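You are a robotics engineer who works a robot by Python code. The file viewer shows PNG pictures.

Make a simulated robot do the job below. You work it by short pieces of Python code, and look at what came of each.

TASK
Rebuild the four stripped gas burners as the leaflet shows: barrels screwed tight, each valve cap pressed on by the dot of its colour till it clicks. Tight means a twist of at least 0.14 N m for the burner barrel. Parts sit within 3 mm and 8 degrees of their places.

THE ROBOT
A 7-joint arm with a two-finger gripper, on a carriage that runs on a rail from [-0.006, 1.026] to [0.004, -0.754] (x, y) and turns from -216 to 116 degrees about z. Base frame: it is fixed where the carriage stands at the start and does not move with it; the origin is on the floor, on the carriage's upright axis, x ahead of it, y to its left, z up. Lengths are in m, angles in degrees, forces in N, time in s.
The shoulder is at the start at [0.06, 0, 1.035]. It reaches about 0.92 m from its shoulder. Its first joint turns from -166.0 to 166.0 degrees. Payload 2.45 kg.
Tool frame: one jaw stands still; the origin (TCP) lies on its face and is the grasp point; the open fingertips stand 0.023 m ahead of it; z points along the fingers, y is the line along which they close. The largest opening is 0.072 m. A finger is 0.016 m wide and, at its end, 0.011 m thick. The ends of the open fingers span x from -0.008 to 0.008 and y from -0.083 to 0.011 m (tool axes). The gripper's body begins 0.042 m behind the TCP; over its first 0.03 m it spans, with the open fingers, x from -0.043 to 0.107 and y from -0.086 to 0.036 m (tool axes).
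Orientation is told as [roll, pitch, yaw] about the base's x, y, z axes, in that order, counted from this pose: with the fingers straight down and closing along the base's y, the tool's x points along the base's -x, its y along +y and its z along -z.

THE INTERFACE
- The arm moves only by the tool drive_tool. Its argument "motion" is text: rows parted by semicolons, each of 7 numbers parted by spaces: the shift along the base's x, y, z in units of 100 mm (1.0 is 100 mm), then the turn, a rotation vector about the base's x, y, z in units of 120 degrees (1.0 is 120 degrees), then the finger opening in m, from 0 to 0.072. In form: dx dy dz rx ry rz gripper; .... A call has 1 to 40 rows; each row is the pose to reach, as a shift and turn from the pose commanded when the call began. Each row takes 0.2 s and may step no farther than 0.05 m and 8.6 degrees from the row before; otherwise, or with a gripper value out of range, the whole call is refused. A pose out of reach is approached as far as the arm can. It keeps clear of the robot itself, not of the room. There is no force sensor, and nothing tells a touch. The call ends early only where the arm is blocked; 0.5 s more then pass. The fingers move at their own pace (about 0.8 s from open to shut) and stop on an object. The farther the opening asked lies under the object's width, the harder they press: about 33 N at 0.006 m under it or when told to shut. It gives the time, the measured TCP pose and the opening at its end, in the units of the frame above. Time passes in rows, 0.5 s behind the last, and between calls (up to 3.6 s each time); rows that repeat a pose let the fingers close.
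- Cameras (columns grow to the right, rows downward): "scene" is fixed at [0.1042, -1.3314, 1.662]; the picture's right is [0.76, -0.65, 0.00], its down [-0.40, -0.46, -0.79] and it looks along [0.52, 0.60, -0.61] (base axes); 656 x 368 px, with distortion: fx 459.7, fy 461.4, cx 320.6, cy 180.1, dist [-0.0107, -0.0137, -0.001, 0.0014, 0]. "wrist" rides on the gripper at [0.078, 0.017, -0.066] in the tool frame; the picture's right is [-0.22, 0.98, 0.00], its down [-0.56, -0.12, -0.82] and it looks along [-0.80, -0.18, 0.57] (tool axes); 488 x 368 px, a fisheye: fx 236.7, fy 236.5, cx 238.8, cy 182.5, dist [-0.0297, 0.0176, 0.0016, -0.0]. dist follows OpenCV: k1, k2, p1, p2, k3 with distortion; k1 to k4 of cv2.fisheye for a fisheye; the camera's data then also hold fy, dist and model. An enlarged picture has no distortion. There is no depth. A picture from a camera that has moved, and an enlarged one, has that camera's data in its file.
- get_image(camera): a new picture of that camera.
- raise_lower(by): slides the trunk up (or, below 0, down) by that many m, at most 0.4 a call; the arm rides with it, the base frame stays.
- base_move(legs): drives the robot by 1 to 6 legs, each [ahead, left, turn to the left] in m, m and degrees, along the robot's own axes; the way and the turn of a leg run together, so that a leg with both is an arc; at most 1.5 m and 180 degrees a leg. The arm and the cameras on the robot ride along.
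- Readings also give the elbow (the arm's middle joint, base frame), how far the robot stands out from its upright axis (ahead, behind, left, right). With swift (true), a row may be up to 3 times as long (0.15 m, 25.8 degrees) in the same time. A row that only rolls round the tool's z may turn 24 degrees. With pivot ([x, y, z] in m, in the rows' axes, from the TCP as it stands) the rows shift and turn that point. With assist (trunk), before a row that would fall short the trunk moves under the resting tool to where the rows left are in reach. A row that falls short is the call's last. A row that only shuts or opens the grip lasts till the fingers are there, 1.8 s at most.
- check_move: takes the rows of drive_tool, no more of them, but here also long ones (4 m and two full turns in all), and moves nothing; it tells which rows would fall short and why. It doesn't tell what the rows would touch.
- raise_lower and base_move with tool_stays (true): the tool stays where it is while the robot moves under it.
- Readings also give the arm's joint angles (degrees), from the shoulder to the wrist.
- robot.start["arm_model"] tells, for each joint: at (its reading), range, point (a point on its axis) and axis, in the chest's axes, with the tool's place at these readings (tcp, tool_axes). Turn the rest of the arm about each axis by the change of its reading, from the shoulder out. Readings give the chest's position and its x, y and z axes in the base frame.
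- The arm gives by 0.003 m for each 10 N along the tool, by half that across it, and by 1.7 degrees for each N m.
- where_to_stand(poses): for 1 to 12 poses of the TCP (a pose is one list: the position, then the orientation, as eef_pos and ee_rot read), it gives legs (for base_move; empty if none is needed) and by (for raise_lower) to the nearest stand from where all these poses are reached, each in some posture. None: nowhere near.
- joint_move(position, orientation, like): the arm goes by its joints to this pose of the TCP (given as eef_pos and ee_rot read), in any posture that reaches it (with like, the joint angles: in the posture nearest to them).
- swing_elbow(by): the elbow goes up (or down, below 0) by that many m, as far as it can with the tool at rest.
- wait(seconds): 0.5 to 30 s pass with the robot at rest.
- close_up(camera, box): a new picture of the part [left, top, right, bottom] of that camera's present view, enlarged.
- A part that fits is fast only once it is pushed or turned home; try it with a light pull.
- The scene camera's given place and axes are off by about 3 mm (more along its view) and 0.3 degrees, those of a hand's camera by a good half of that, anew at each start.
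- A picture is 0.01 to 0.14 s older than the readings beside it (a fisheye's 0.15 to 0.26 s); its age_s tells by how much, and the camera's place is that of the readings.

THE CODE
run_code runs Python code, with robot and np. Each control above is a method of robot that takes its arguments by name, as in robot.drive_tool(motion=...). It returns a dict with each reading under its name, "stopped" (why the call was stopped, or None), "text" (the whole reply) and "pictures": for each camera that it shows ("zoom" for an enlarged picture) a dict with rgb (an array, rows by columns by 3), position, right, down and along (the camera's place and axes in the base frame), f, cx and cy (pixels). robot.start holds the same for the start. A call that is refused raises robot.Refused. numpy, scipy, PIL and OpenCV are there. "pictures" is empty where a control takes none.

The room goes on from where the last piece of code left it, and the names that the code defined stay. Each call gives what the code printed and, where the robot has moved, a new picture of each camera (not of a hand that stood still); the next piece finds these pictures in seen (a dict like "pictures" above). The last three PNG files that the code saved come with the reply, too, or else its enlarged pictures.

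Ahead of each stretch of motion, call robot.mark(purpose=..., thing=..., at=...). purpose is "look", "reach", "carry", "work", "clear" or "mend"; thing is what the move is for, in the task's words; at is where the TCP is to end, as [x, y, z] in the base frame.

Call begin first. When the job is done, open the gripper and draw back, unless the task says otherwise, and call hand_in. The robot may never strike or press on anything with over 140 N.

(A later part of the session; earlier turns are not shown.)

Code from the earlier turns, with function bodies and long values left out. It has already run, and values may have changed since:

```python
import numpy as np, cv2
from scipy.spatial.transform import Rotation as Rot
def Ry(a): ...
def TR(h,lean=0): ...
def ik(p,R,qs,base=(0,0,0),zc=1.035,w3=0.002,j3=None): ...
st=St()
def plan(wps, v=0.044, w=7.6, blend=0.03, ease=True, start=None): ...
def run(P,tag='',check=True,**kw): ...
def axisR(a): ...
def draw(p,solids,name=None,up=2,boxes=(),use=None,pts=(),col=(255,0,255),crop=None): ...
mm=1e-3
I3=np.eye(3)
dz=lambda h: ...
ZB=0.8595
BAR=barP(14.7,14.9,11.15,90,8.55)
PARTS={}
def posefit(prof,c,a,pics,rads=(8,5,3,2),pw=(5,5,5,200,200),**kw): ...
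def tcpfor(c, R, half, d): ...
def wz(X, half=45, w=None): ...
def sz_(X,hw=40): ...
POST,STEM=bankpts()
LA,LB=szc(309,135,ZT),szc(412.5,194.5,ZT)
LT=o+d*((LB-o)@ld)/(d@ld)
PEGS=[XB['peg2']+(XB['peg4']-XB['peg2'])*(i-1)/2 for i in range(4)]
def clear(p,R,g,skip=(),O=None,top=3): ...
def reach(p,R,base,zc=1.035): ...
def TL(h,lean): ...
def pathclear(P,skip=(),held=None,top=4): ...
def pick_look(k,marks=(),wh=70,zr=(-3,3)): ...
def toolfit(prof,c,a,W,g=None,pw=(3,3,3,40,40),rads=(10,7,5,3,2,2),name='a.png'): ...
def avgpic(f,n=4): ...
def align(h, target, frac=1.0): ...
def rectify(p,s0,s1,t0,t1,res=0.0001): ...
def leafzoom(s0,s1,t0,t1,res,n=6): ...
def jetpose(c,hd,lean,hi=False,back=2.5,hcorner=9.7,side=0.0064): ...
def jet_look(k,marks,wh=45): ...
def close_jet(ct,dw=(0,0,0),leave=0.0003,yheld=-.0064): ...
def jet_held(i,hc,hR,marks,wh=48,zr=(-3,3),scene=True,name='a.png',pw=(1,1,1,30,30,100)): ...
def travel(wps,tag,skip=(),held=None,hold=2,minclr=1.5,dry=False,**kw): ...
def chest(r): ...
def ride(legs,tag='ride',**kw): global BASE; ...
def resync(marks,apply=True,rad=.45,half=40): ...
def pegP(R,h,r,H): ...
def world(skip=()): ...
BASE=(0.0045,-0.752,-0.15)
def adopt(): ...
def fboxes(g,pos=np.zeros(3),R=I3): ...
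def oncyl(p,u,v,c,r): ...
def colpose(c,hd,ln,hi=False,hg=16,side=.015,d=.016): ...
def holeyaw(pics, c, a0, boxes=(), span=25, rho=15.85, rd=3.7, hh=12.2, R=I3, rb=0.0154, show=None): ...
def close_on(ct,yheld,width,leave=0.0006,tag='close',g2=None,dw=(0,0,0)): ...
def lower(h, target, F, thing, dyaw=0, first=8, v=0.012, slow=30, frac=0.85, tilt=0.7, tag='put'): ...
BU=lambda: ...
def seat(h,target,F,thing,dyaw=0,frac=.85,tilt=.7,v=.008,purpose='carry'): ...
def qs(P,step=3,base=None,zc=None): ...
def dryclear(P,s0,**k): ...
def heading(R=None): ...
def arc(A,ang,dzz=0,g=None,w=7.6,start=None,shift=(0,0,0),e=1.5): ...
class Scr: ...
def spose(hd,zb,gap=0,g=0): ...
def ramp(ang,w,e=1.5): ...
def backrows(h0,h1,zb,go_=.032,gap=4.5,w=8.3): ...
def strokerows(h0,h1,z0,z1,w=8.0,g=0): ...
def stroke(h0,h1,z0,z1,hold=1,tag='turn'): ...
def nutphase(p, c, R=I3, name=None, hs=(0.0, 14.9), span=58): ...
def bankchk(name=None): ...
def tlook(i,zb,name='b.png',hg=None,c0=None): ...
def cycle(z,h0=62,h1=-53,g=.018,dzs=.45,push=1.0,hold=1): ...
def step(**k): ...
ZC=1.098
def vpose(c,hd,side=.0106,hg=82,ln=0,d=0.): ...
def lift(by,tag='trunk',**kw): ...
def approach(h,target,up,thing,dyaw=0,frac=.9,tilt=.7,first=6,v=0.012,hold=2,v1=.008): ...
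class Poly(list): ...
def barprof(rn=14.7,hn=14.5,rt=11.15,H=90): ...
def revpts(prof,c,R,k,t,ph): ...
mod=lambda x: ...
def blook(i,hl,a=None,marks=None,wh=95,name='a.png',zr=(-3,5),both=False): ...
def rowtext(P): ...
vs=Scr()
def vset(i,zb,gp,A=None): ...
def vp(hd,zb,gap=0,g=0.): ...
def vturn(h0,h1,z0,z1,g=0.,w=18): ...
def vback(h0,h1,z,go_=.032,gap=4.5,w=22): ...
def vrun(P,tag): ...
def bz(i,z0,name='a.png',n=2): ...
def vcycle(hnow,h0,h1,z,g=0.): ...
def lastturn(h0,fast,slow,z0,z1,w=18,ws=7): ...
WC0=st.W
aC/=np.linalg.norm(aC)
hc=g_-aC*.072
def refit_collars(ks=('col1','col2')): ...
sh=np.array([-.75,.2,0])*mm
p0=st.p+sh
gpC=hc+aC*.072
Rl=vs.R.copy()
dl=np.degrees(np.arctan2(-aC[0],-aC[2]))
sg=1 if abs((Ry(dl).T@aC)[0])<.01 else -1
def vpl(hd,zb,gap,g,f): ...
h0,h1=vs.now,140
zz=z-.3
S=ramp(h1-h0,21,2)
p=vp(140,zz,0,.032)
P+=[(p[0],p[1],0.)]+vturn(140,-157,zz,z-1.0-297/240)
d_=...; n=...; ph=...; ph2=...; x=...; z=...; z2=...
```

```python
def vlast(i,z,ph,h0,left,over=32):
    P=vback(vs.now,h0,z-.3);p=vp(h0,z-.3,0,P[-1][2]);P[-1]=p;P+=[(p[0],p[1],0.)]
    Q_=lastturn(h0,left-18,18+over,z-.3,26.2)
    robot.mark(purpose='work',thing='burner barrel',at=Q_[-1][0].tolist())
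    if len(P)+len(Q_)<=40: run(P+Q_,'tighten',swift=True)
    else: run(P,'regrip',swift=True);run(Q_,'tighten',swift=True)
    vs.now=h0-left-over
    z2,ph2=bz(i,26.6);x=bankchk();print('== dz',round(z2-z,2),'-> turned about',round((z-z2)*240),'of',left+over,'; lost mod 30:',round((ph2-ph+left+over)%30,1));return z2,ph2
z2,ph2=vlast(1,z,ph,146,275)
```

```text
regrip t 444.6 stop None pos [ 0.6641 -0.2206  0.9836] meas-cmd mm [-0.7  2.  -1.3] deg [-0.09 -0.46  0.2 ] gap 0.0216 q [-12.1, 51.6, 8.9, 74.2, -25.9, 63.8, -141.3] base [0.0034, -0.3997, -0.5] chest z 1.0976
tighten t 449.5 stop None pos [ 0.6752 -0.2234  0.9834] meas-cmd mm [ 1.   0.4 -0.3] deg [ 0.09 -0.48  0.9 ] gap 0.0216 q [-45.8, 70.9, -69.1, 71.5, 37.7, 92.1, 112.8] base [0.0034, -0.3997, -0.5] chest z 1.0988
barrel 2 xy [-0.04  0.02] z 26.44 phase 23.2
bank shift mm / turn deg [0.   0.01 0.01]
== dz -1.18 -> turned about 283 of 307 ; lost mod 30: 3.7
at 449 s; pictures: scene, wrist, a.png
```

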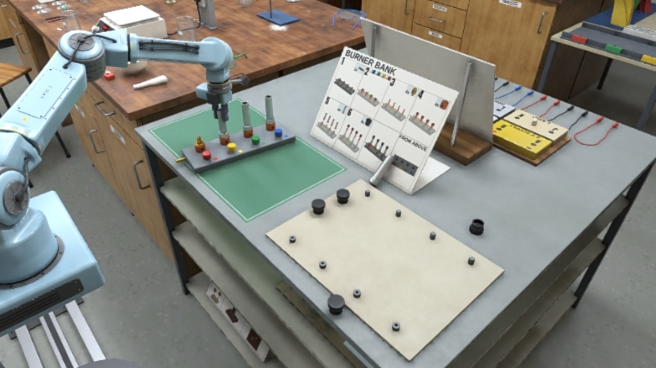

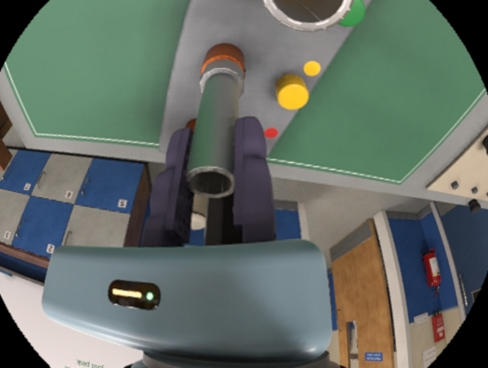

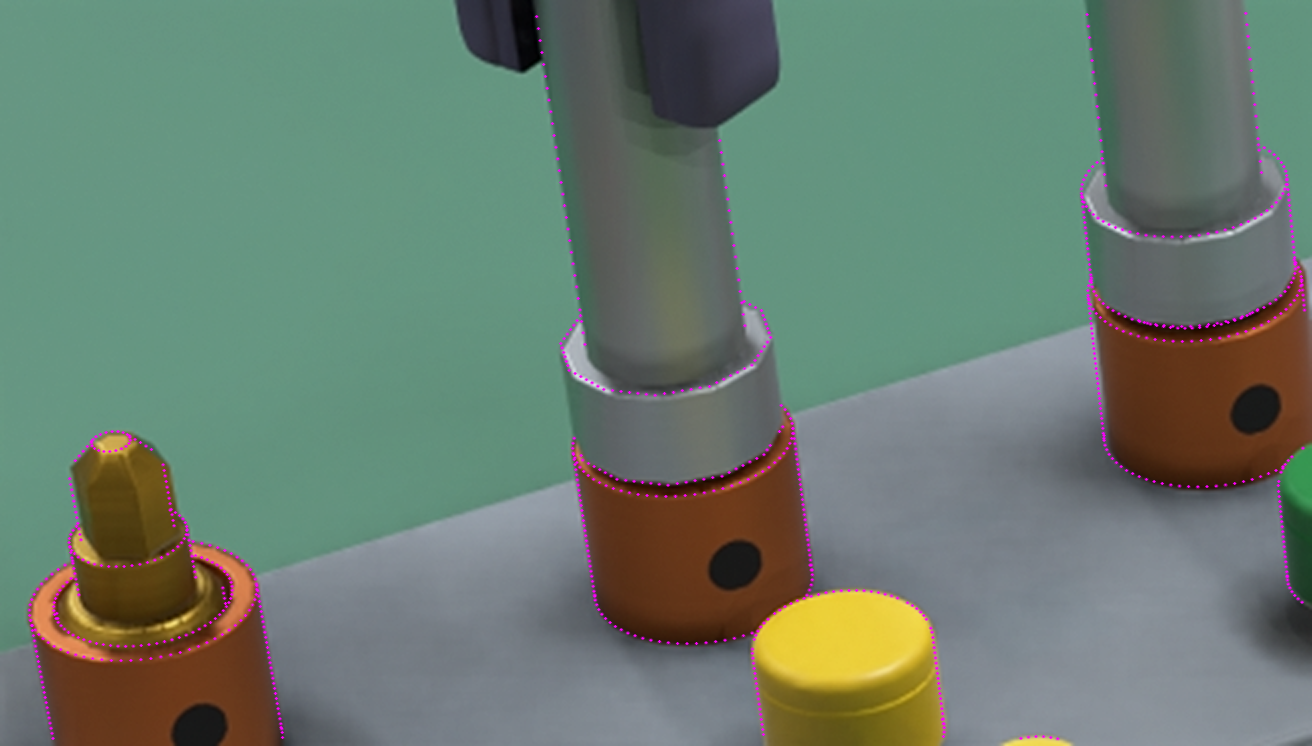

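```python
PARTS['bar2']=(BAR,POST[1]+dz(26.7),I3)
pr,cD,RD=PARTS['barD'];SD=avgpic(lambda:sz_(cD+RD[:,2]*.045,40),3)
hD=posefit(BAR,cD,RD[:,2],[SD,WC0[0]][:1],pw=(1,1,.5,15,15));print(cD,RD[:,2],hD[1],hD[2][:,2]);draw(SD,[hD],'a.png')
aD=RD[:,2];azD=np.degrees(np.arctan2(aD[1],aD[0]));print('az',azD,'from vertical',np.degrees(np.arccos(aD[2])))
q=np.array(st.last['joint angles'],float)
for by in(-.56,-.60):
  Bp=(.0035,by,0)
  for lam in(43,45,47):
    R=TR(azD,lam);p=tcpfor(cD+aD*.035,R,.015,.014)
    for j3 in(-60,-30,0):
        qq,e=ik(p,R,q,base=Bp,zc=ZC,j3=j3);print(by,lam,reach(p,R,Bp,ZC),qq.round(0),round(e,1))
    print(clear(p,R,.036,top=5))
print(LA,LB,LT)
```

```text
fit n 294 med px 0.29
[ 0.89099553 -0.64271846  0.86210447] [ 0.76447182 -0.00064008  0.64465683] [ 0.89082868 -0.64281733  0.86208673] [ 0.75074596 -0.01457217  0.66043028]
az -0.04797298989755197 from vertical 49.86004941247923
-0.56 43 0.7308 [ -1.  90. -60.  23.  71.  45. 138.] 0.0
-0.56 43 0.7308 [  3.  87. -30.  23.  40.  38. 144.] 0.0
-0.56 43 0.7308 [  8.  85.  -0.  23.   2.  34. 156.] 0.0
[(3.8, 'F:barD'), (21.1, 'F:table'), (25.3, 'F:leaflet'), (30.6, 'B:peg1'), (32.9, 'F:board')]
-0.56 45 0.7264 [ -3.  90. -60.  29.  78.  42. 131.] 0.0
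-0.56 45 0.7264 [  1.  85. -30.  29.  48.  33. 138.] 0.0
-0.56 45 0.7264 [  8.  83.  -0.  29.   6.  28. 155.] 0.0
[(3.8, 'F:barD'), (21.1, 'F:table'), (25.5, 'F:leaflet'), (27.9, 'B:peg1'), (32.7, 'F:board')]
-0.56 47 0.7223 [ -5.  89. -60.  33.  85.  40. 126.] 0.0
-0.56 47 0.7223 [  1.  84. -30.  33.  55.  30. 132.] 0.0
-0.56 47 0.7223 [  8.  82.  -0.  33.  12.  23. 153.] 0.0
[(3.8, 'F:barD'), (21.2, 'F:table'), (25.1, 'B:peg1'), (25.7, 'F:leaflet'), (32.3, 'F:board')]
-0.6 43 0.7265 [ -6.  89. -60.  29.  73.  43. 138.] 0.0
-0.6 43 0.7265 [ -2.  85. -30.  29.  41.  34. 146.] 0.0
-0.6 43 0.7265 [  5.  83.  -0.  29.  -1.  30. 163.] 0.0
[(3.8, 'F:barD'), (21.1, 'F:table'), (25.3, 'F:leaflet'), (30.6, 'B:peg1'), (32.9, 'F:board')]
-0.6 45 0.7222 [ -8.  89. -60.  33.  79.  41. 133.] 0.0
-0.6 45 0.7222 [ -3.  83. -30.  33.  48.  30. 141.] 0.0
-0.6 45 0.7222 [  5.  81.  -0.  33.   3.  24. 162.] 0.0
[(3.8, 'F:barD'), (21.1, 'F:table'), (25.5, 'F:leaflet'), (27.9, 'B:peg1'), (32.7, 'F:board')]
-0.6 47 0.718 [ -9.  88. -60.  36.  85.  39. 127.] 0.0
-0.6 47 0.718 [ -3.  82. -30.  36.  56.  27. 135.] 0.0
-0.6 47 0.718 [  5.  80.  -0.  36.   7.  19. 161.] 0.0
[(3.8, 'F:barD'), (21.2, 'F:table'), (25.1, 'B:peg1'), (25.7, 'F:leaflet'), (32.3, 'F:board')]
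[ 0.92763058 -0.31709639  0.8515    ] [ 0.95062541 -0.74288531  0.8515    ] [ 1.09718106 -0.73497054  1.11698376]
at 449 s; pictures: a.png
```

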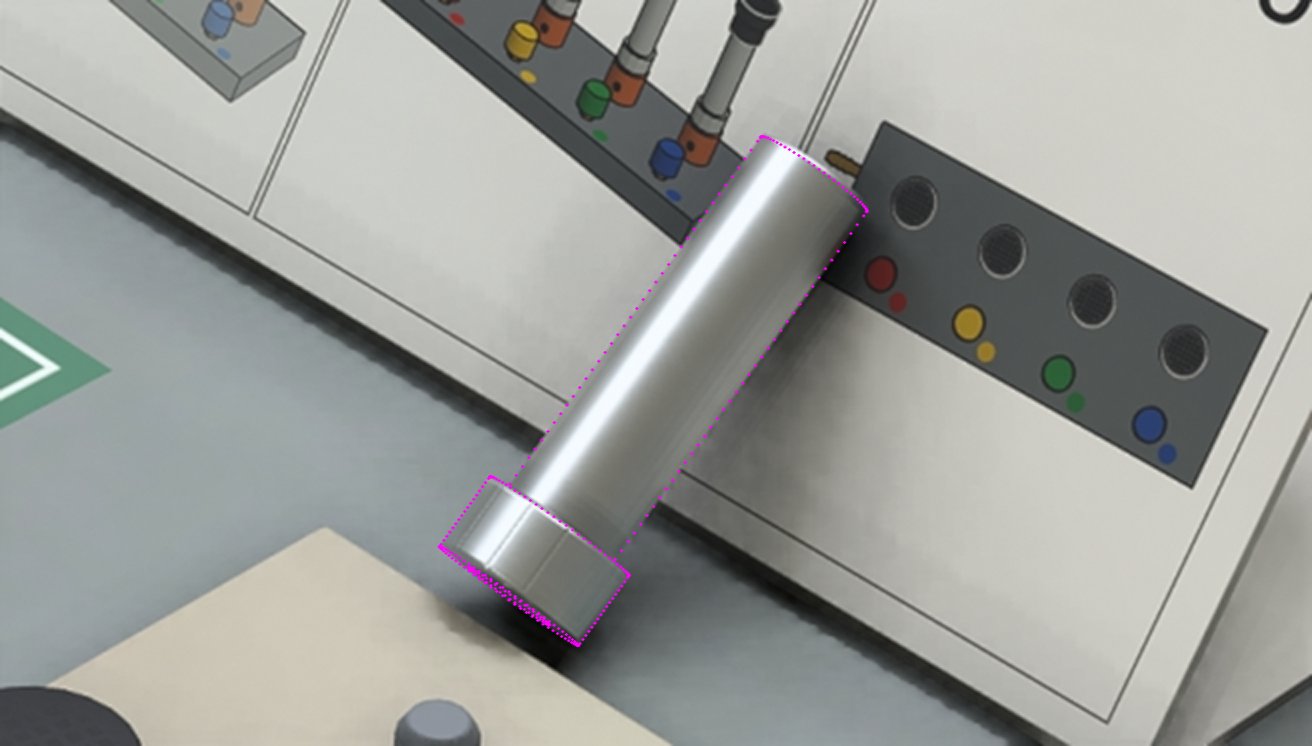

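```python
dy=-.60-BASE[1];RDp=TR(0,45);pD=tcpfor(cD+aD*.035,RDp,.0155,.014);p1=pD-RDp[:,2]*.06+np.array([-.001,-dy,0])
p=vp(vs.now,26.4,0,.033);p2=vp(vs.now,27.5,4,.033)
robot.mark(purpose='clear',thing='burner barrel',at=(p2[0]+dz(52)).tolist())
run([p,p2],'let go')
W=[(st.p+dz(54),None,None,.028),(np.array([.73,-.33,1.03]),TR(10,18),None),(p1,RDp,.036)]
robot.mark(purpose='reach',thing='burner barrel',at=pD.tolist())
P=travel(W,'x',dry=True,hold=0,blend=.014);qs(P,3);print(robot.check_move(motion=rowtext(P))['text'])
# dry look at the placing poses from the next stand
Bp=(.0035,-.6,0);aT=RDp.T@aD;print('barrel axis in tool',aT);lamp=np.degrees(np.arctan2(aT[0],-aT[2]));print(lamp)
q,e=ik(pD,RDp,np.array([-3,83,-30,33,48,30,141.]),base=Bp,zc=ZC)
for hd in(0,20,40,60,70,50,30,10,-10,-20,-30):
    R=TR(hd,lamp);p=tcpfor(POST[0]+dz(33+35),R,.0106,.014);q,e=ik(p,R,q,base=Bp,zc=ZC);print(hd,reach(p,R,Bp,ZC),q.round(0),round(e,1),clear(p,R,.03,top=3,skip=('jet1','post1')))
```

```text
let go t 450.6 stop None pos [ 0.6755 -0.2269  0.9828] meas-cmd mm [-0.   0.7 -2.2] deg [ 0.3 -0.2 -0.2] gap 0.0332 q [-45.3, 70.9, -69.0, 71.2, 37.4, 92.7, 113.3] base [0.0034, -0.3997, -0.5] chest z 1.0988
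11 rows; clear [(2.7, 'F:bar2', 0), (36.9, 'F:bar3', 4), (38.5, 'B:bar2', 0), (54.4, 'B:bar3', 0), (54.8, 'F:post2', 0), (63.1, 'B:bar4', 0)]
0 [ 0.676 -0.228  0.994] [-45.  70. -69.  71.  36.  94. 113.] 0.0 0.6412 0.033
3 [ 0.703 -0.28   1.034] [-41.  65. -69.  73.  41.  85. 115.] 0.0 0.6334 0.033
6 [ 0.776 -0.373  0.998] [-32.  71. -69.  73.  67.  67. 112.] 0.0 0.6339 0.034
9 [ 0.856 -0.449  0.943] [-21.  82. -69.  60.  94.  52. 111.] 0.0 0.671 0.0358
10 [ 0.864 -0.457  0.937] [-19.  83. -69.  58.  96.  50. 111.] 0.0 0.6768 0.036
every row is in reach
barrel axis in tool [0.99640442 0.00064008 0.08472199]
94.86003951484889
0 0.5386 [ -10.   90.   62.   98.   55. -141.  172.] 0.0 [(24.6, 'B:nipple'), (26.8, 'B:bank'), (33.0, 'F:col1')]
20 0.5039 [  -0.   91.   62.  106.   22. -111.  152.] 0.0 [(19.5, 'B:bank'), (26.4, 'B:red'), (31.7, 'B:nipple')]
40 0.498 [  9.  91.  62. 107.  -5. -79. 143.] 0.0 [(12.9, 'B:red'), (17.4, 'B:bank'), (22.2, 'B:stem1')]
60 0.5226 [ 14.  90.  62. 102. -37. -50. 152.] 0.0 [(0.8, 'B:red'), (10.5, 'B:stem1'), (17.4, 'B:bank')]
70 0.5444 [ 15.  90.  62.  97. -60. -40. 169.] 0.0 [(-1.7, 'B:red'), (8.2, 'B:stem1'), (16.7, 'B:table')]
50 0.5067 [ 12.  91.  62. 106. -19. -64. 145.] 0.0 [(5.3, 'B:red'), (14.9, 'B:stem1'), (17.4, 'B:bank')]
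30 0.4971 [  4.  91.  62. 108.   8. -95. 146.] 0.0 [(18.5, 'B:bank'), (22.2, 'B:red'), (30.2, 'B:stem1')]
10 0.5181 [  -5.   90.   62.  103.   37. -126.  161.] 0.0 [(22.4, 'B:bank'), (26.6, 'B:nipple'), (32.8, 'B:red')]
-10 0.5642 [ -11.  100.   75.   92.   59. -157.  172.] 0.0 [(24.6, 'B:nipple'), (29.9, 'B:bank'), (33.0, 'F:col1')]
-20 0.5934 [ -14.  113.   93.   85.   45. -164.  161.] 0.0 [(24.7, 'B:nipple'), (28.1, 'B:bank'), (33.0, 'F:col1')]
-30 0.625 [ -20.  118.  105.   75.   35. -164.  155.] 8.5 [(24.7, 'B:nipple'), (25.1, 'B:bank'), (33.0, 'F:col1')]
at 451 s; pictures: scene, wrist
```

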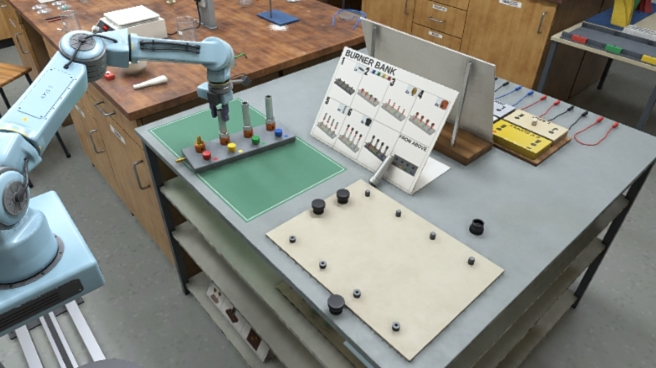

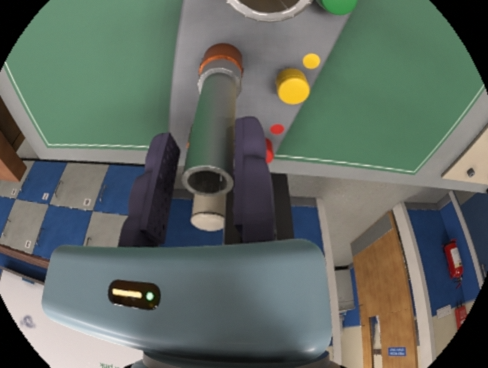

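```python
run(P,'to barD')
ride([[0,dy,0]])
ct=pick_look('barD',marks=[np.r_[PEGS[0][:2],ZB+.01],np.r_[PEGS[1][:2],ZB+.01]],wh=95)
Rc=Rot.from_rotvec(st.d[3:]*mm).as_matrix()@st.R
print(st.p+st.d[:3]*mm-pD,Rc.T@aD,(ct+Rc.T@aD*.035)*1000)
```

```text
to barD t 453.3 stop None pos [ 0.8612 -0.4554  0.9356] meas-cmd mm [-3.2  1.5 -1.4] deg [-0.  -0.4 -0. ] gap 0.0358 q [-19.8, 83.4, -69.2, 58.7, 97.7, 50.4, 110.2] base [0.0034, -0.3997, -0.5] chest z 1.099
ride t 455.1 stop None pos [ 0.863  -0.6568  0.9366] meas-cmd mm [-4.1  0.5 -0.4] deg [-0.  -0.4  0. ] gap 0.0358 q [-19.9, 83.4, -69.2, 58.8, 97.8, 50.4, 110.1] base [0.0027, -0.5994, -0.4] chest z 1.0988
BASE [ 0.0042 -0.5967 -0.6303] [0.9999, -0.011, 0.0]
fit n 438 med px 0.42
cam corr [-0.35  0.81 -0.57 -1.77  0.82  1.49] base in tool [-35.26 -14.1   69.75]
[-0.04108084  0.00175367  0.04186045] [0.99647203 0.00154862 0.08391129] [ -0.38231977 -14.04663341  72.68831211]
at 455 s; pictures: scene, wrist, a.png
```

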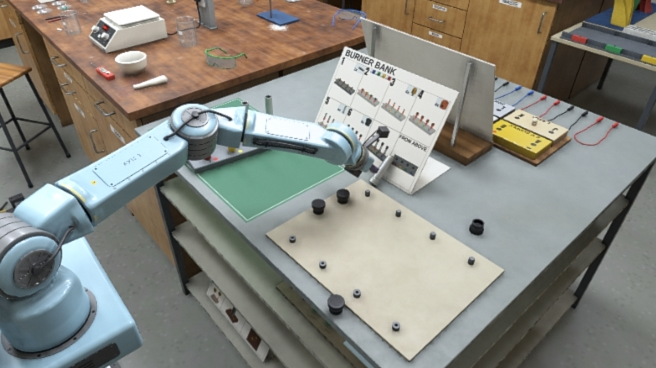

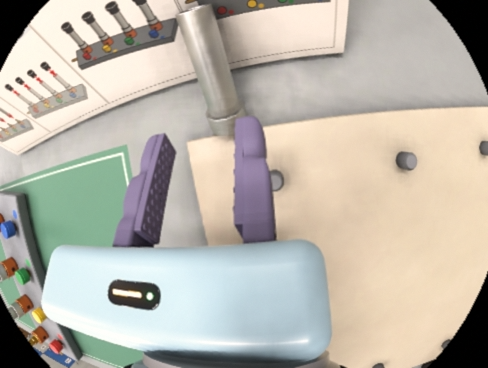

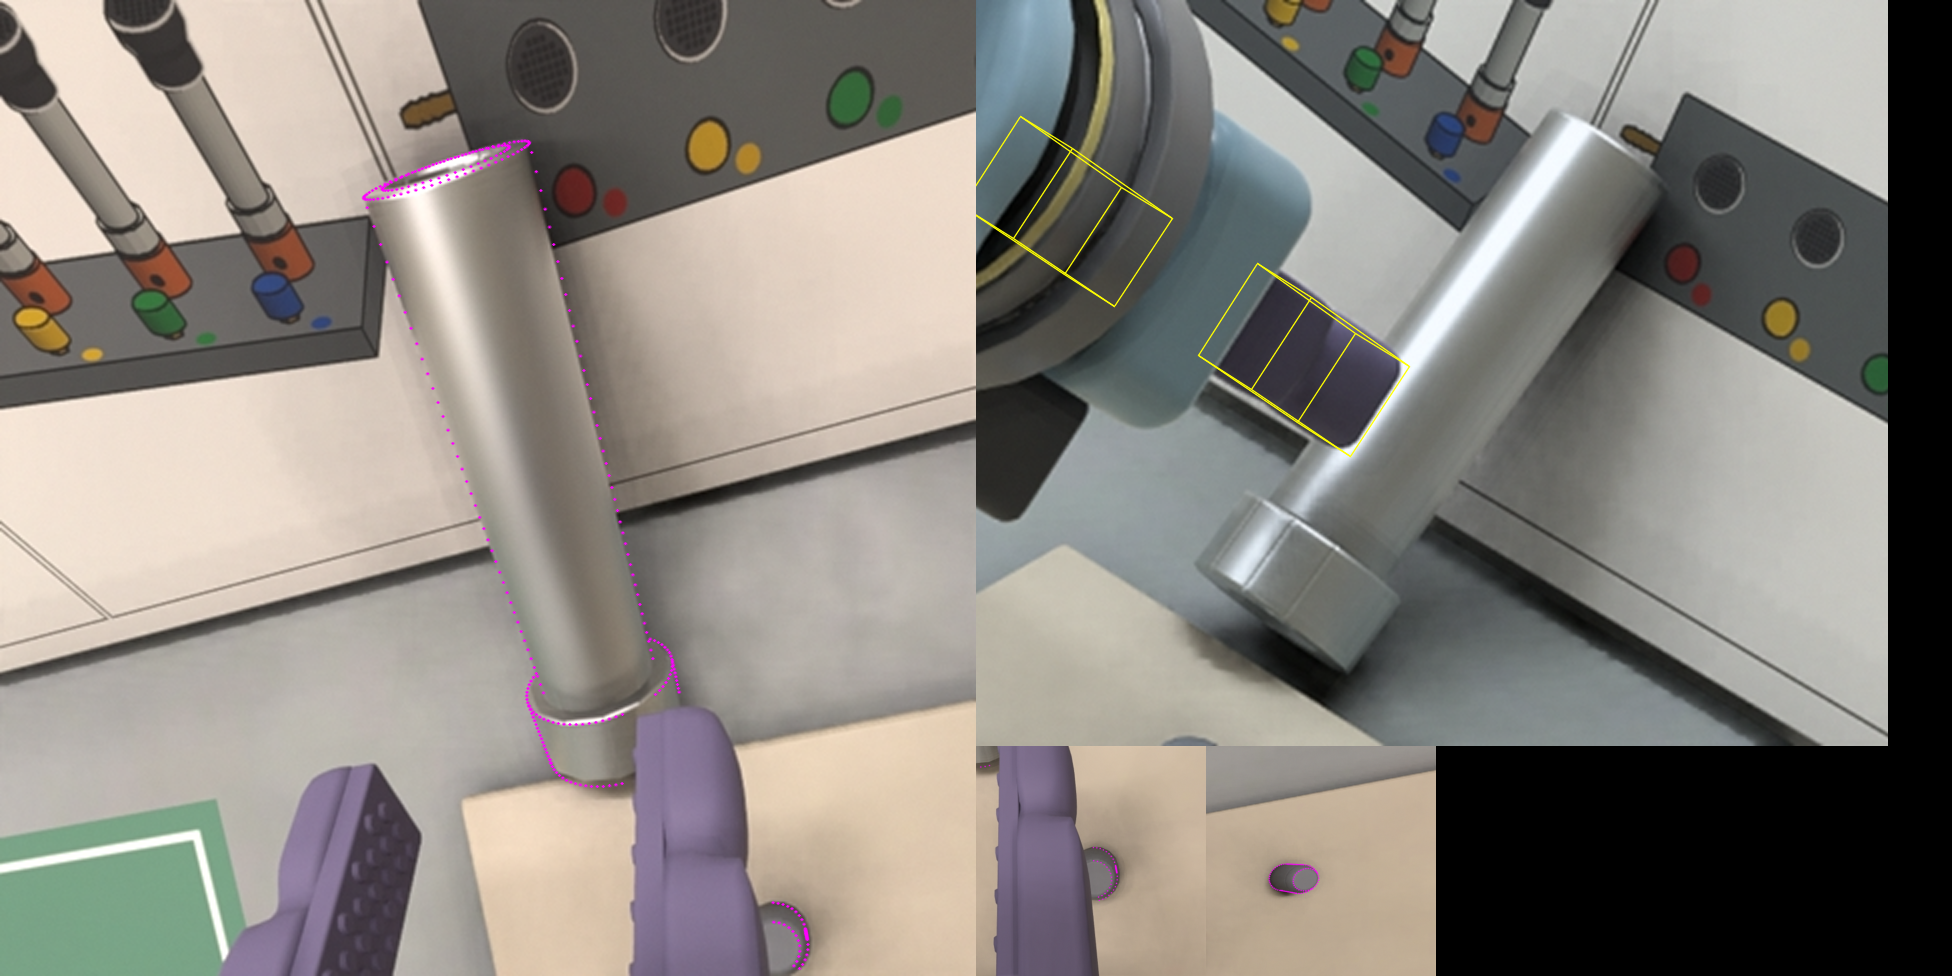

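```python
adopt();WD0=st.W
gpD=np.array([0,-.0106,.014]);
def hp(hd,zb,lam=lamp): R=TR(hd,lam);return POST[0]+dz(zb+35)-R@gpD,R
for hd0,hd1 in((30,-20),(35,-40),(30,-60)):
    p,R=hp(hd0,60)
    W=[(pD,RDp,.036),(pD-RDp[:,2]*.05,None,None),(np.array([.72,-.50,1.0]),TR(15,65),None),(p+np.array([-.0,-.05,.01]),R,None),(p,None,None),(hp(hd0,33)[0],None,None)]
    P=plan(W);P+=[hp(h_,33)+(.036,) for h_ in np.arange(hd0-10,hd1-1,-10)];print(hd0,hd1,len(P))
    print(robot.check_move(motion=rowtext(P))['text'])
q=qs(P,2)
```

```text
30 -20 22
every row is in reach
35 -40 24
every row is in reach
30 -60 26
would fall short: row 25, 26 (row 25: joint 5, 6 at its end (1 is at the shoulder); short by 0.002 m and 9.0 degrees; another posture of the arm reaches the last pose; with assist the robot looks for a place from which the rows are in reach)
0 [ 0.876 -0.657  0.927] [-18.  85. -69.  53.  96.  49. 115.] 0.0 0.6877 0.036
2 [ 0.866 -0.65   0.932] [-20.  84. -69.  59. 100.  50. 109.] 0.0 0.6746 0.036
4 [ 0.81  -0.593  0.959] [-33.  79. -69.  82. 118.  57.  82.] 0.0 0.6017 0.036
6 [ 0.753 -0.535  0.985] [-43.  75. -69.  99. 128.  66.  64.] 0.0 0.5359 0.036
8 [ 0.702 -0.47   0.997] [-53.  75. -69. 110. 138.  76.  52.] 0.0 0.4839 0.036
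10 [ 0.66  -0.397  0.991] [-64.  80. -69. 116. 152.  83.  47.] 0.0 0.4567 0.036
12 [ 0.617 -0.324  0.985] [-69.  76. -58. 118. 164.  89.  29.] 0.0 0.4488 0.036
14 [ 0.586 -0.247  0.975] [-58.  64. -28. 114. 164. 100.  -8.] 0.0 0.469 0.036
16 [ 0.586 -0.219  0.943] [-52.  66. -18. 108. 164. 101. -18.] 0.0 0.4953 0.036
18 [ 0.581 -0.216  0.943] [-29.  68.  24. 103. 164. 117. -64.] 0.0 0.5161 0.036
20 [ 0.577 -0.211  0.943] [-28.  75.  37.  93. 164. 137. -89.] 0.0 0.562 0.036
22 [ 0.575 -0.205  0.943] [ -33.   80.   39.   76.  164.  155. -108.] 0.0 0.6228 0.036
24 [ 0.575 -0.199  0.943] [ -40.   87.   37.   50.  164.  164. -127.] 18.02 0.6882 0.036
25 [ 0.576 -0.196  0.943] [ -53.  103.   41.    2.  164.  155. -142.] 8.58 0.7201 0.036
at 455 s; pictures: scene, wrist
```

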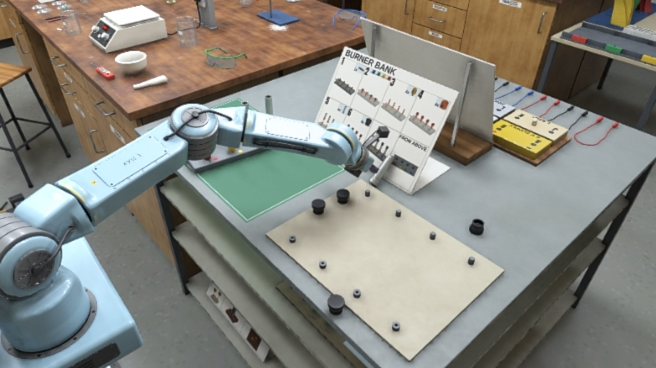

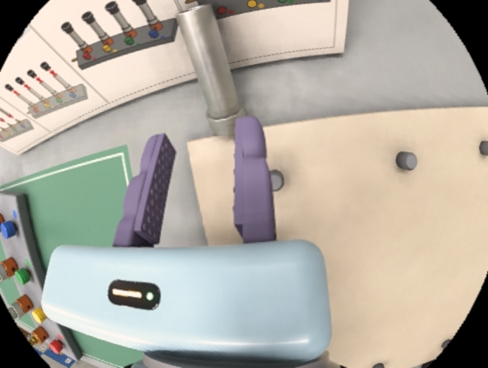

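```python
pD=tcpfor(cD+aD*.035,st.R,.0150,.014)
robot.mark(purpose='reach',thing='burner barrel',at=pD.tolist())
travel([(pD-st.R[:,2]*.035,None,None,.02),(pD,None,None,.014)],'in',hold=3,blend=.005)
ct=pick_look('barD',marks=[np.r_[PEGS[0][:2],ZB+.01],np.r_[PEGS[1][:2],ZB+.01]],wh=125)
Rc=Rot.from_rotvec(st.d[3:]*mm).as_matrix()@st.R
cg=ct+Rc.T@aD*.035;print(Rc.T@aD,cg*1000)
```

```text
9 rows; clear [(3.8, 'F:barD', 4), (21.1, 'F:table', 5), (25.4, 'F:leaflet', 5), (27.9, 'B:peg1', 5), (32.7, 'F:board', 3), (39.6, 'B:barD', 5)]
in t 457.8 stop None pos [ 0.9061 -0.6564  0.8955] meas-cmd mm [-1.7  1.3  0.9] deg [-0.  -0.4  0.1] gap 0.0358 q [-11.0, 91.2, -71.5, 35.3, 90.9, 45.0, 129.3] base [0.0019, -0.6, -0.7] chest z 1.0988
fit n 335 med px 0.39
cam corr [-0.97 -1.68  0.79  1.62 -2.48  2.56] base in tool [-34.92 -16.5   12.1 ]
[0.99619181 0.00017937 0.08718857] [ -0.04880228 -16.49057074  15.1496    ]
at 458 s; pictures: scene, wrist, a.png
```

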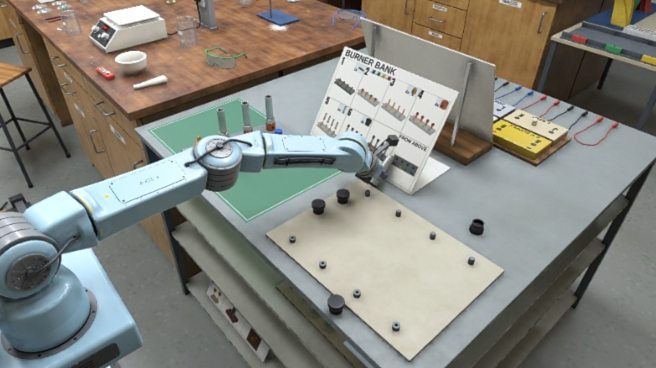

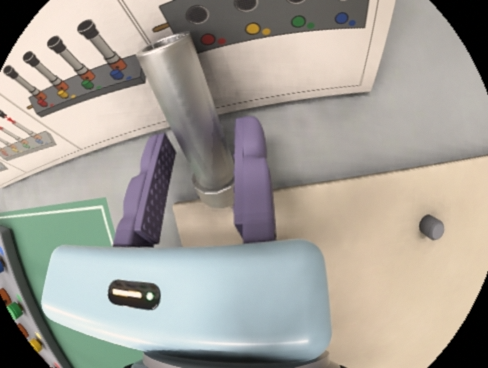

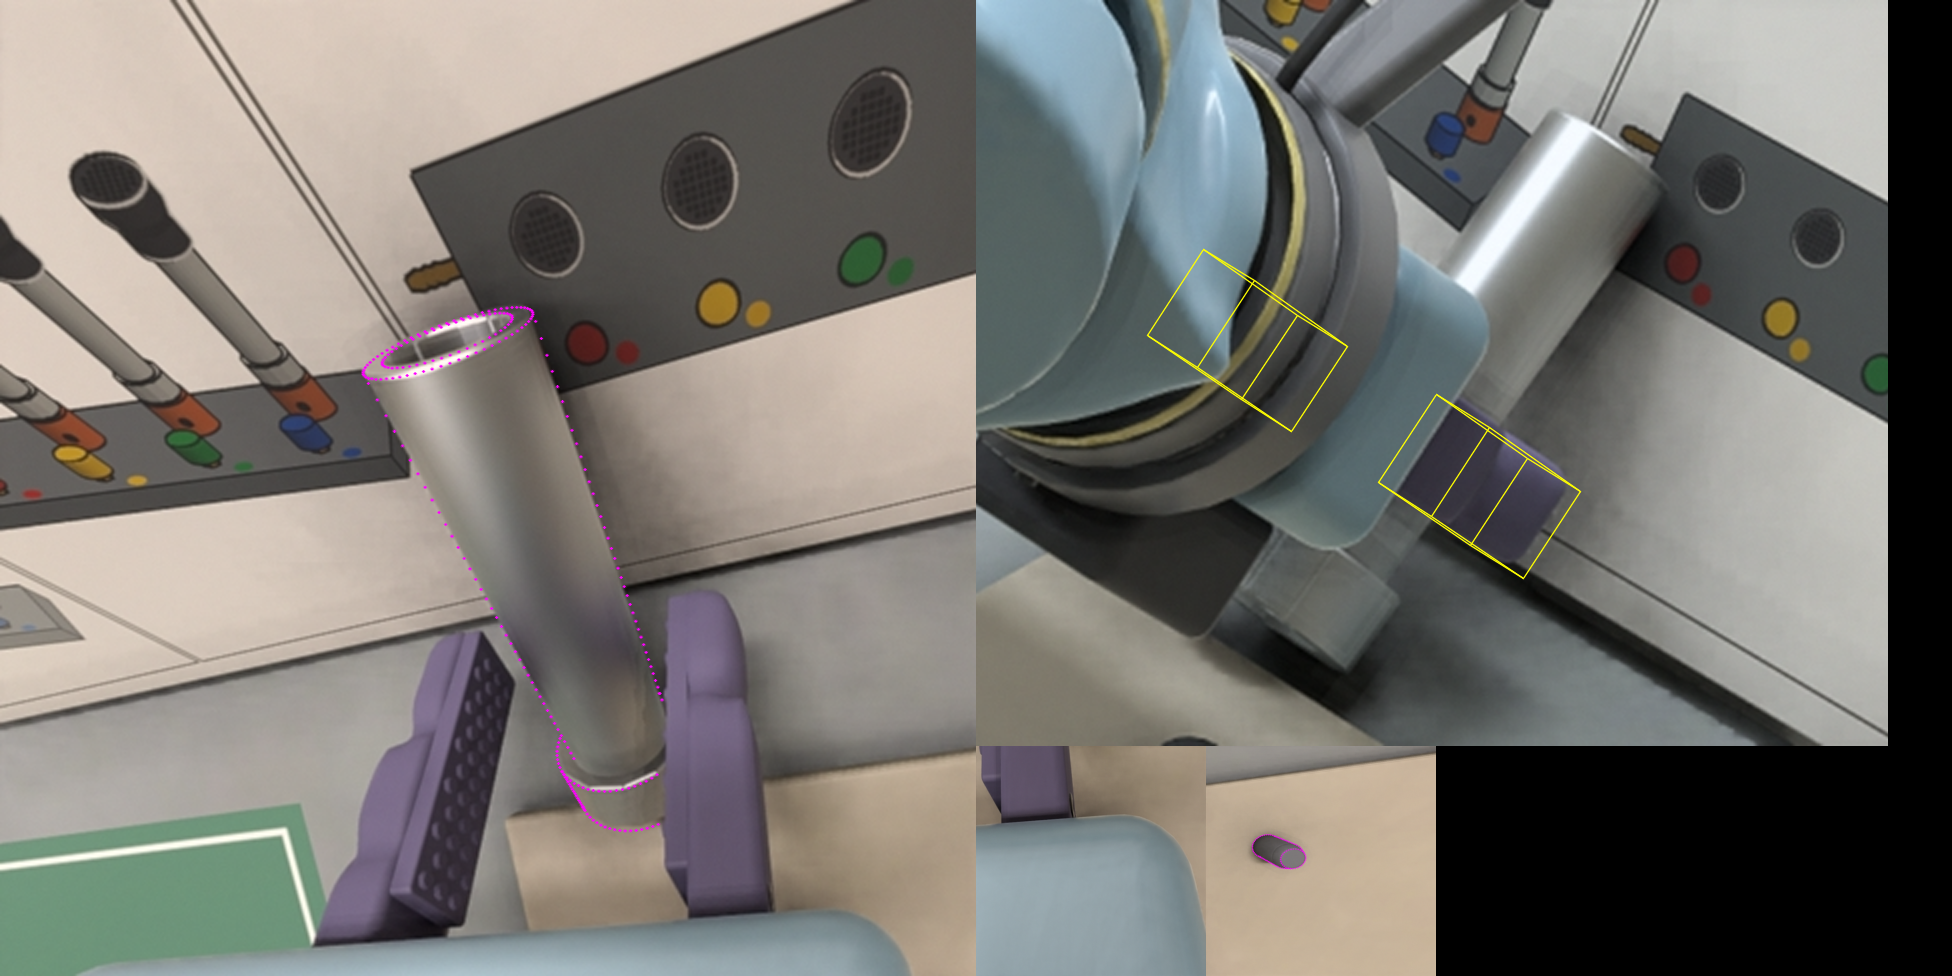

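```python
adopt();aT=Rc.T@aD;aT[1]=0;aT/=np.linalg.norm(aT)
robot.mark(purpose='reach',thing='burner barrel',at=st.p.tolist())
g_=close_on(cg,-.0106,.0223,g2=0.0,dw=st.R[:,2]*.0015);hc=g_-aT*.035;hR=axisR(aT);print(hc,st.last['finger_gap'])
assert .019<st.last['finger_gap']<.023
del PARTS['barD']
lamp=np.degrees(np.arctan2(aT[0],-aT[2]));dy=.177;Rp=TR(15,lamp);ph=POST[0]+dz(60)-Rp@hc;p1=ph+np.array([.002,-dy,0])
W=[(st.p+np.array([-.003,0,.010]),None,None,.007),(st.p+np.array([-.035,0,.05]),None,None,.022),(np.array([.72,-.52,.985]),TR(8,70),None,.04),(p1,Rp,None,.04)]
P=travel(W,'carry',held=(BAR,hc,hR,.021),hold=0,blend=.02,dry=True,minclr=-3);qs(P,3);print(robot.check_move(motion=rowtext(P))['text'])
WD=wz(st.p+st.R@(hc+aT*.05),125);h1=toolfit(BAR,hc,aT,WD,pw=(3,3,3,30,30))
```

```text
close t 458.8 stop None pos [ 0.9065 -0.6513  0.8938] meas-cmd mm [-1.4  2.8 -0.5] deg [-0.  -0.4  0.1] gap 0.0202 q [-11.2, 91.4, -71.6, 34.9, 90.5, 44.7, 130.3] base [0.0019, -0.6, -0.7] chest z 1.0991
[-0.03491552 -0.0106      0.010598  ] 0.0202
15 rows; clear [(0.4, 'H:table', 0), (6.5, 'H:board', 0), (8.9, 'H:leaflet', 0), (22.0, 'F:table', 0), (26.6, 'F:leaflet', 0), (27.9, 'H:peg1', 3)]
0 [ 0.907 -0.654  0.896] [-11.  91. -72.  34.  89.  45. 131.] 0.0 0.7207 0.0
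3 [ 0.878 -0.653  0.937] [-18.  85. -72.  53.  96.  51. 116.] 0.0 0.6882 0.0
6 [ 0.794 -0.585  0.965] [-37.  80. -72.  89. 127.  58.  78.] 0.0 0.5781 0.0
9 [ 0.707 -0.508  0.984] [-53.  81. -72. 111. 148.  73.  56.] 0.0 0.4796 0.0
12 [ 0.62  -0.427  0.974] [-50.  64. -39. 124. 164.  97.   4.] 0.0 0.418 0.0
14 [ 0.584 -0.394  0.97 ] [-50.  64. -30. 126. 164. 112.  -9.] 0.0 0.4059 0.0
every row is in reach
fit n 226 med px 0.33
tool frame [-34.71 -10.3   11.7 ] [0.995 0.001 0.096]
at 459 s; pictures: scene, wrist, a.png
```

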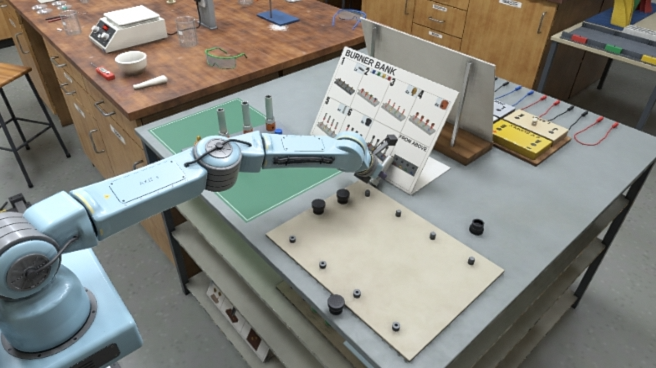

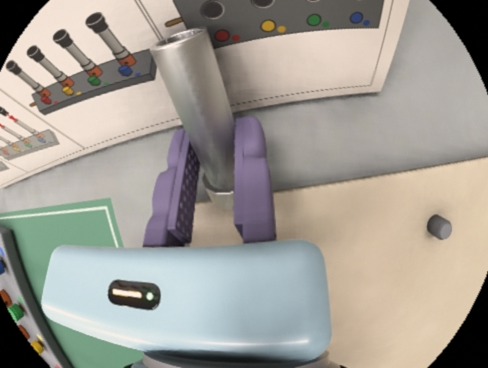

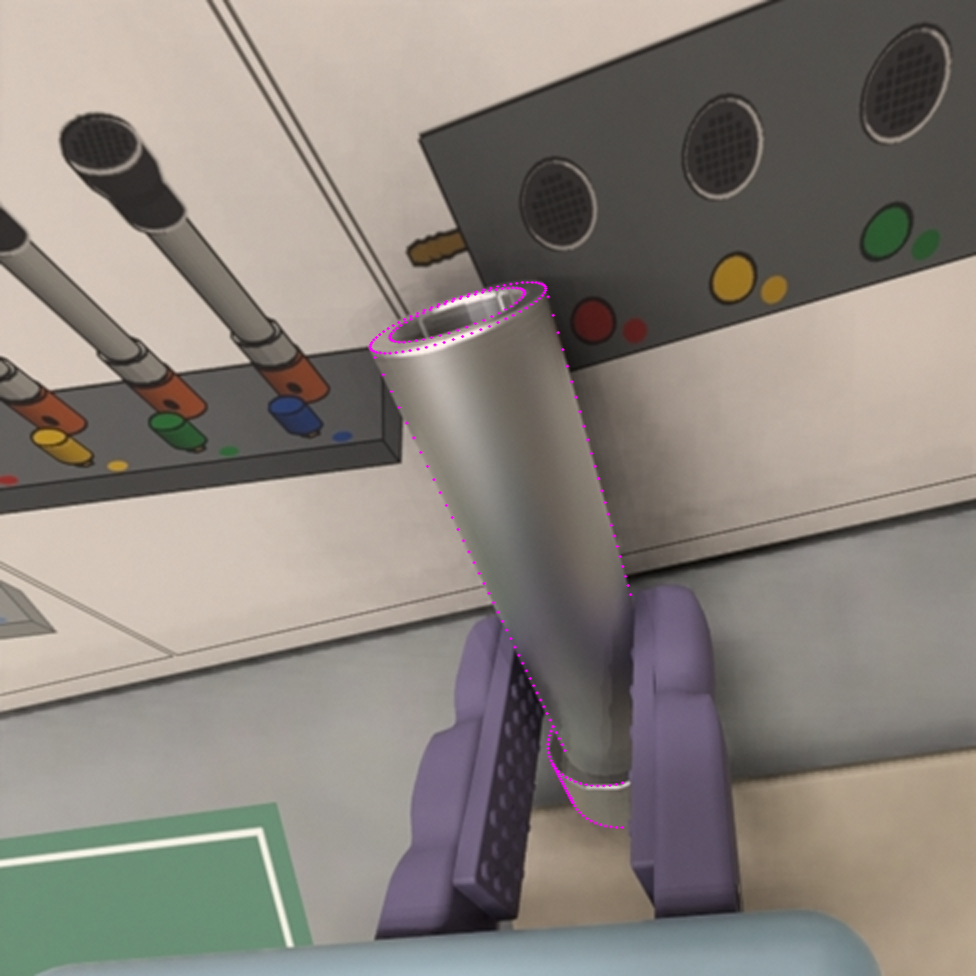

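```python
hc=np.array([-.0348,-.0102,.0113]);aT=np.array([.9958,0,.092]);aT/=np.linalg.norm(aT)
robot.mark(purpose='carry',thing='burner barrel',at=ph.tolist())
run(P,'carry')
assert st.last['finger_gap']>.019
ride([[0,dy,0]])
assert st.last['finger_gap']>.019
h=blook(0,hc,a=st.R@aT,both=True,marks=[STEM[0]+dz(10),POST[1]+dz(25),STEM[1]+dz(10)],wh=125)
```

```text
carry t 463.6 stop None pos [ 0.583  -0.3923  0.9689] meas-cmd mm [-1.1  1.3 -1.1] deg [-0.2  -0.25 -0.01] gap 0.0202 q [-48.5, 63.2, -27.2, 125.7, 163.2, 113.1, -12.6] base [0.0019, -0.6001, -0.7] chest z 1.0993
ride t 465.3 stop None pos [ 0.5841 -0.2168  0.97  ] meas-cmd mm [0.2 0.3 0. ] deg [-0.16 -0.34 -0.1 ] gap 0.0202 q [-48.6, 63.2, -27.3, 125.7, 163.2, 113.0, -12.5] base [0.0045, -0.4228, -0.7] chest z 1.0991
BASE [ 0.0028 -0.42   -0.9454] [0.9999, -0.0165, -0.0002]
fit n 2188 med px 0.4
wrist [ 2.93 -2.   62.33] [0.48 0.26]
scene [ 2.97 -2.67 62.15] [0.38 0.56]
fit n 525 med px 0.36
cam corr [-0.23 -1.15  2.18 -1.76 -4.33  0.91] in tool [-35.23 -10.07  11.29] [ 0.995 -0.001  0.101] | base off [ 2.91 -2.14 62.17] tilt [0.52 0.38] phase 21.9
at 465 s; pictures: scene, wrist, a.png
```

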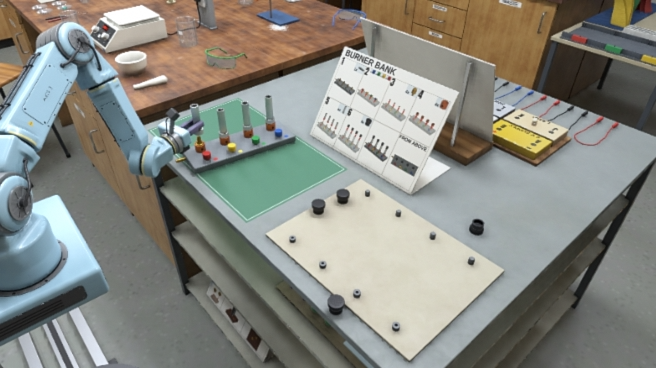

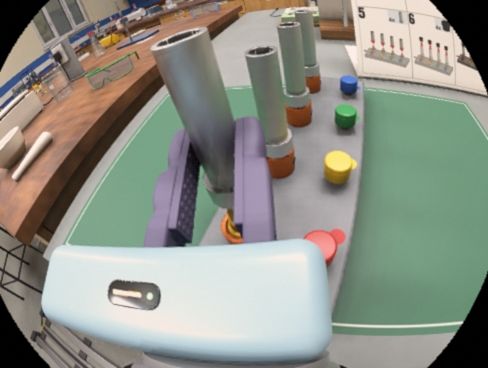

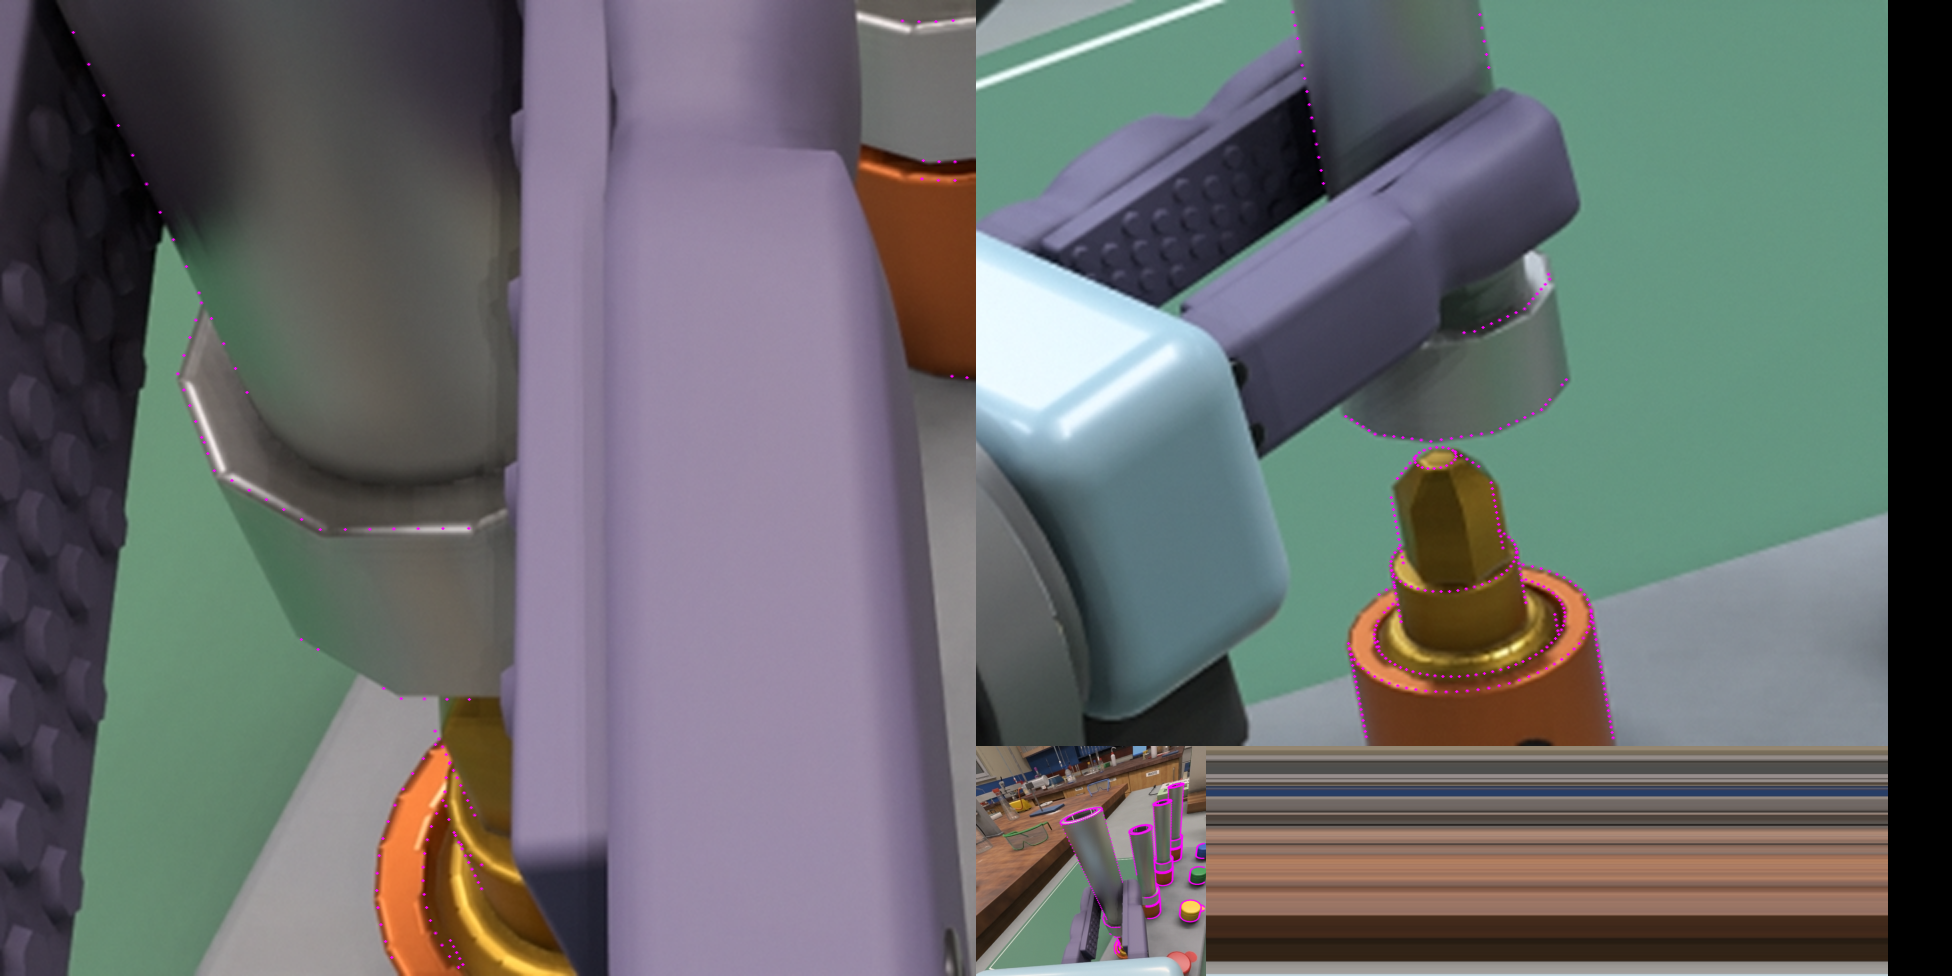

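```python
h=(h[0],POST[0]+np.array([2.93,-2.3,62.2])*mm,h[2])
hl=approach(h,POST[0],38.5,'burner barrel',frac=.97,tilt=.8,first=5,v=.007,hold=3)
h=blook(0,hc,a=st.R@aT,both=True,marks=[STEM[0]+dz(10),POST[1]+dz(25),STEM[1]+dz(10)],wh=125)
```

```text
approach t 467.6 stop None pos [ 0.5816 -0.2155  0.9458] meas-cmd mm [ 1.   0.7 -2.5] deg [-0.08 -0.25 -0.08] gap 0.0202 q [-43.0, 64.9, -19.8, 124.2, 159.0, 119.6, -21.1] base [0.0015, -0.4172, -0.7] chest z 1.0994
fit n 2296 med px 0.39
wrist [ 0.27  0.81 37.89] [ 0.27 -0.02]
scene [ 0.44  0.22 37.36] [0.16 0.24]
fit n 519 med px 0.42
cam corr [ 0.46  0.59 -0.53 -1.54 -1.96  0.7 ] in tool [-35.46 -10.24  11.47] [0.995 0.001 0.1  ] | base off [ 0.44  0.9  37.56] tilt [ 0.22 -0.1 ] phase 21.6
at 468 s; pictures: scene, wrist, a.png
```

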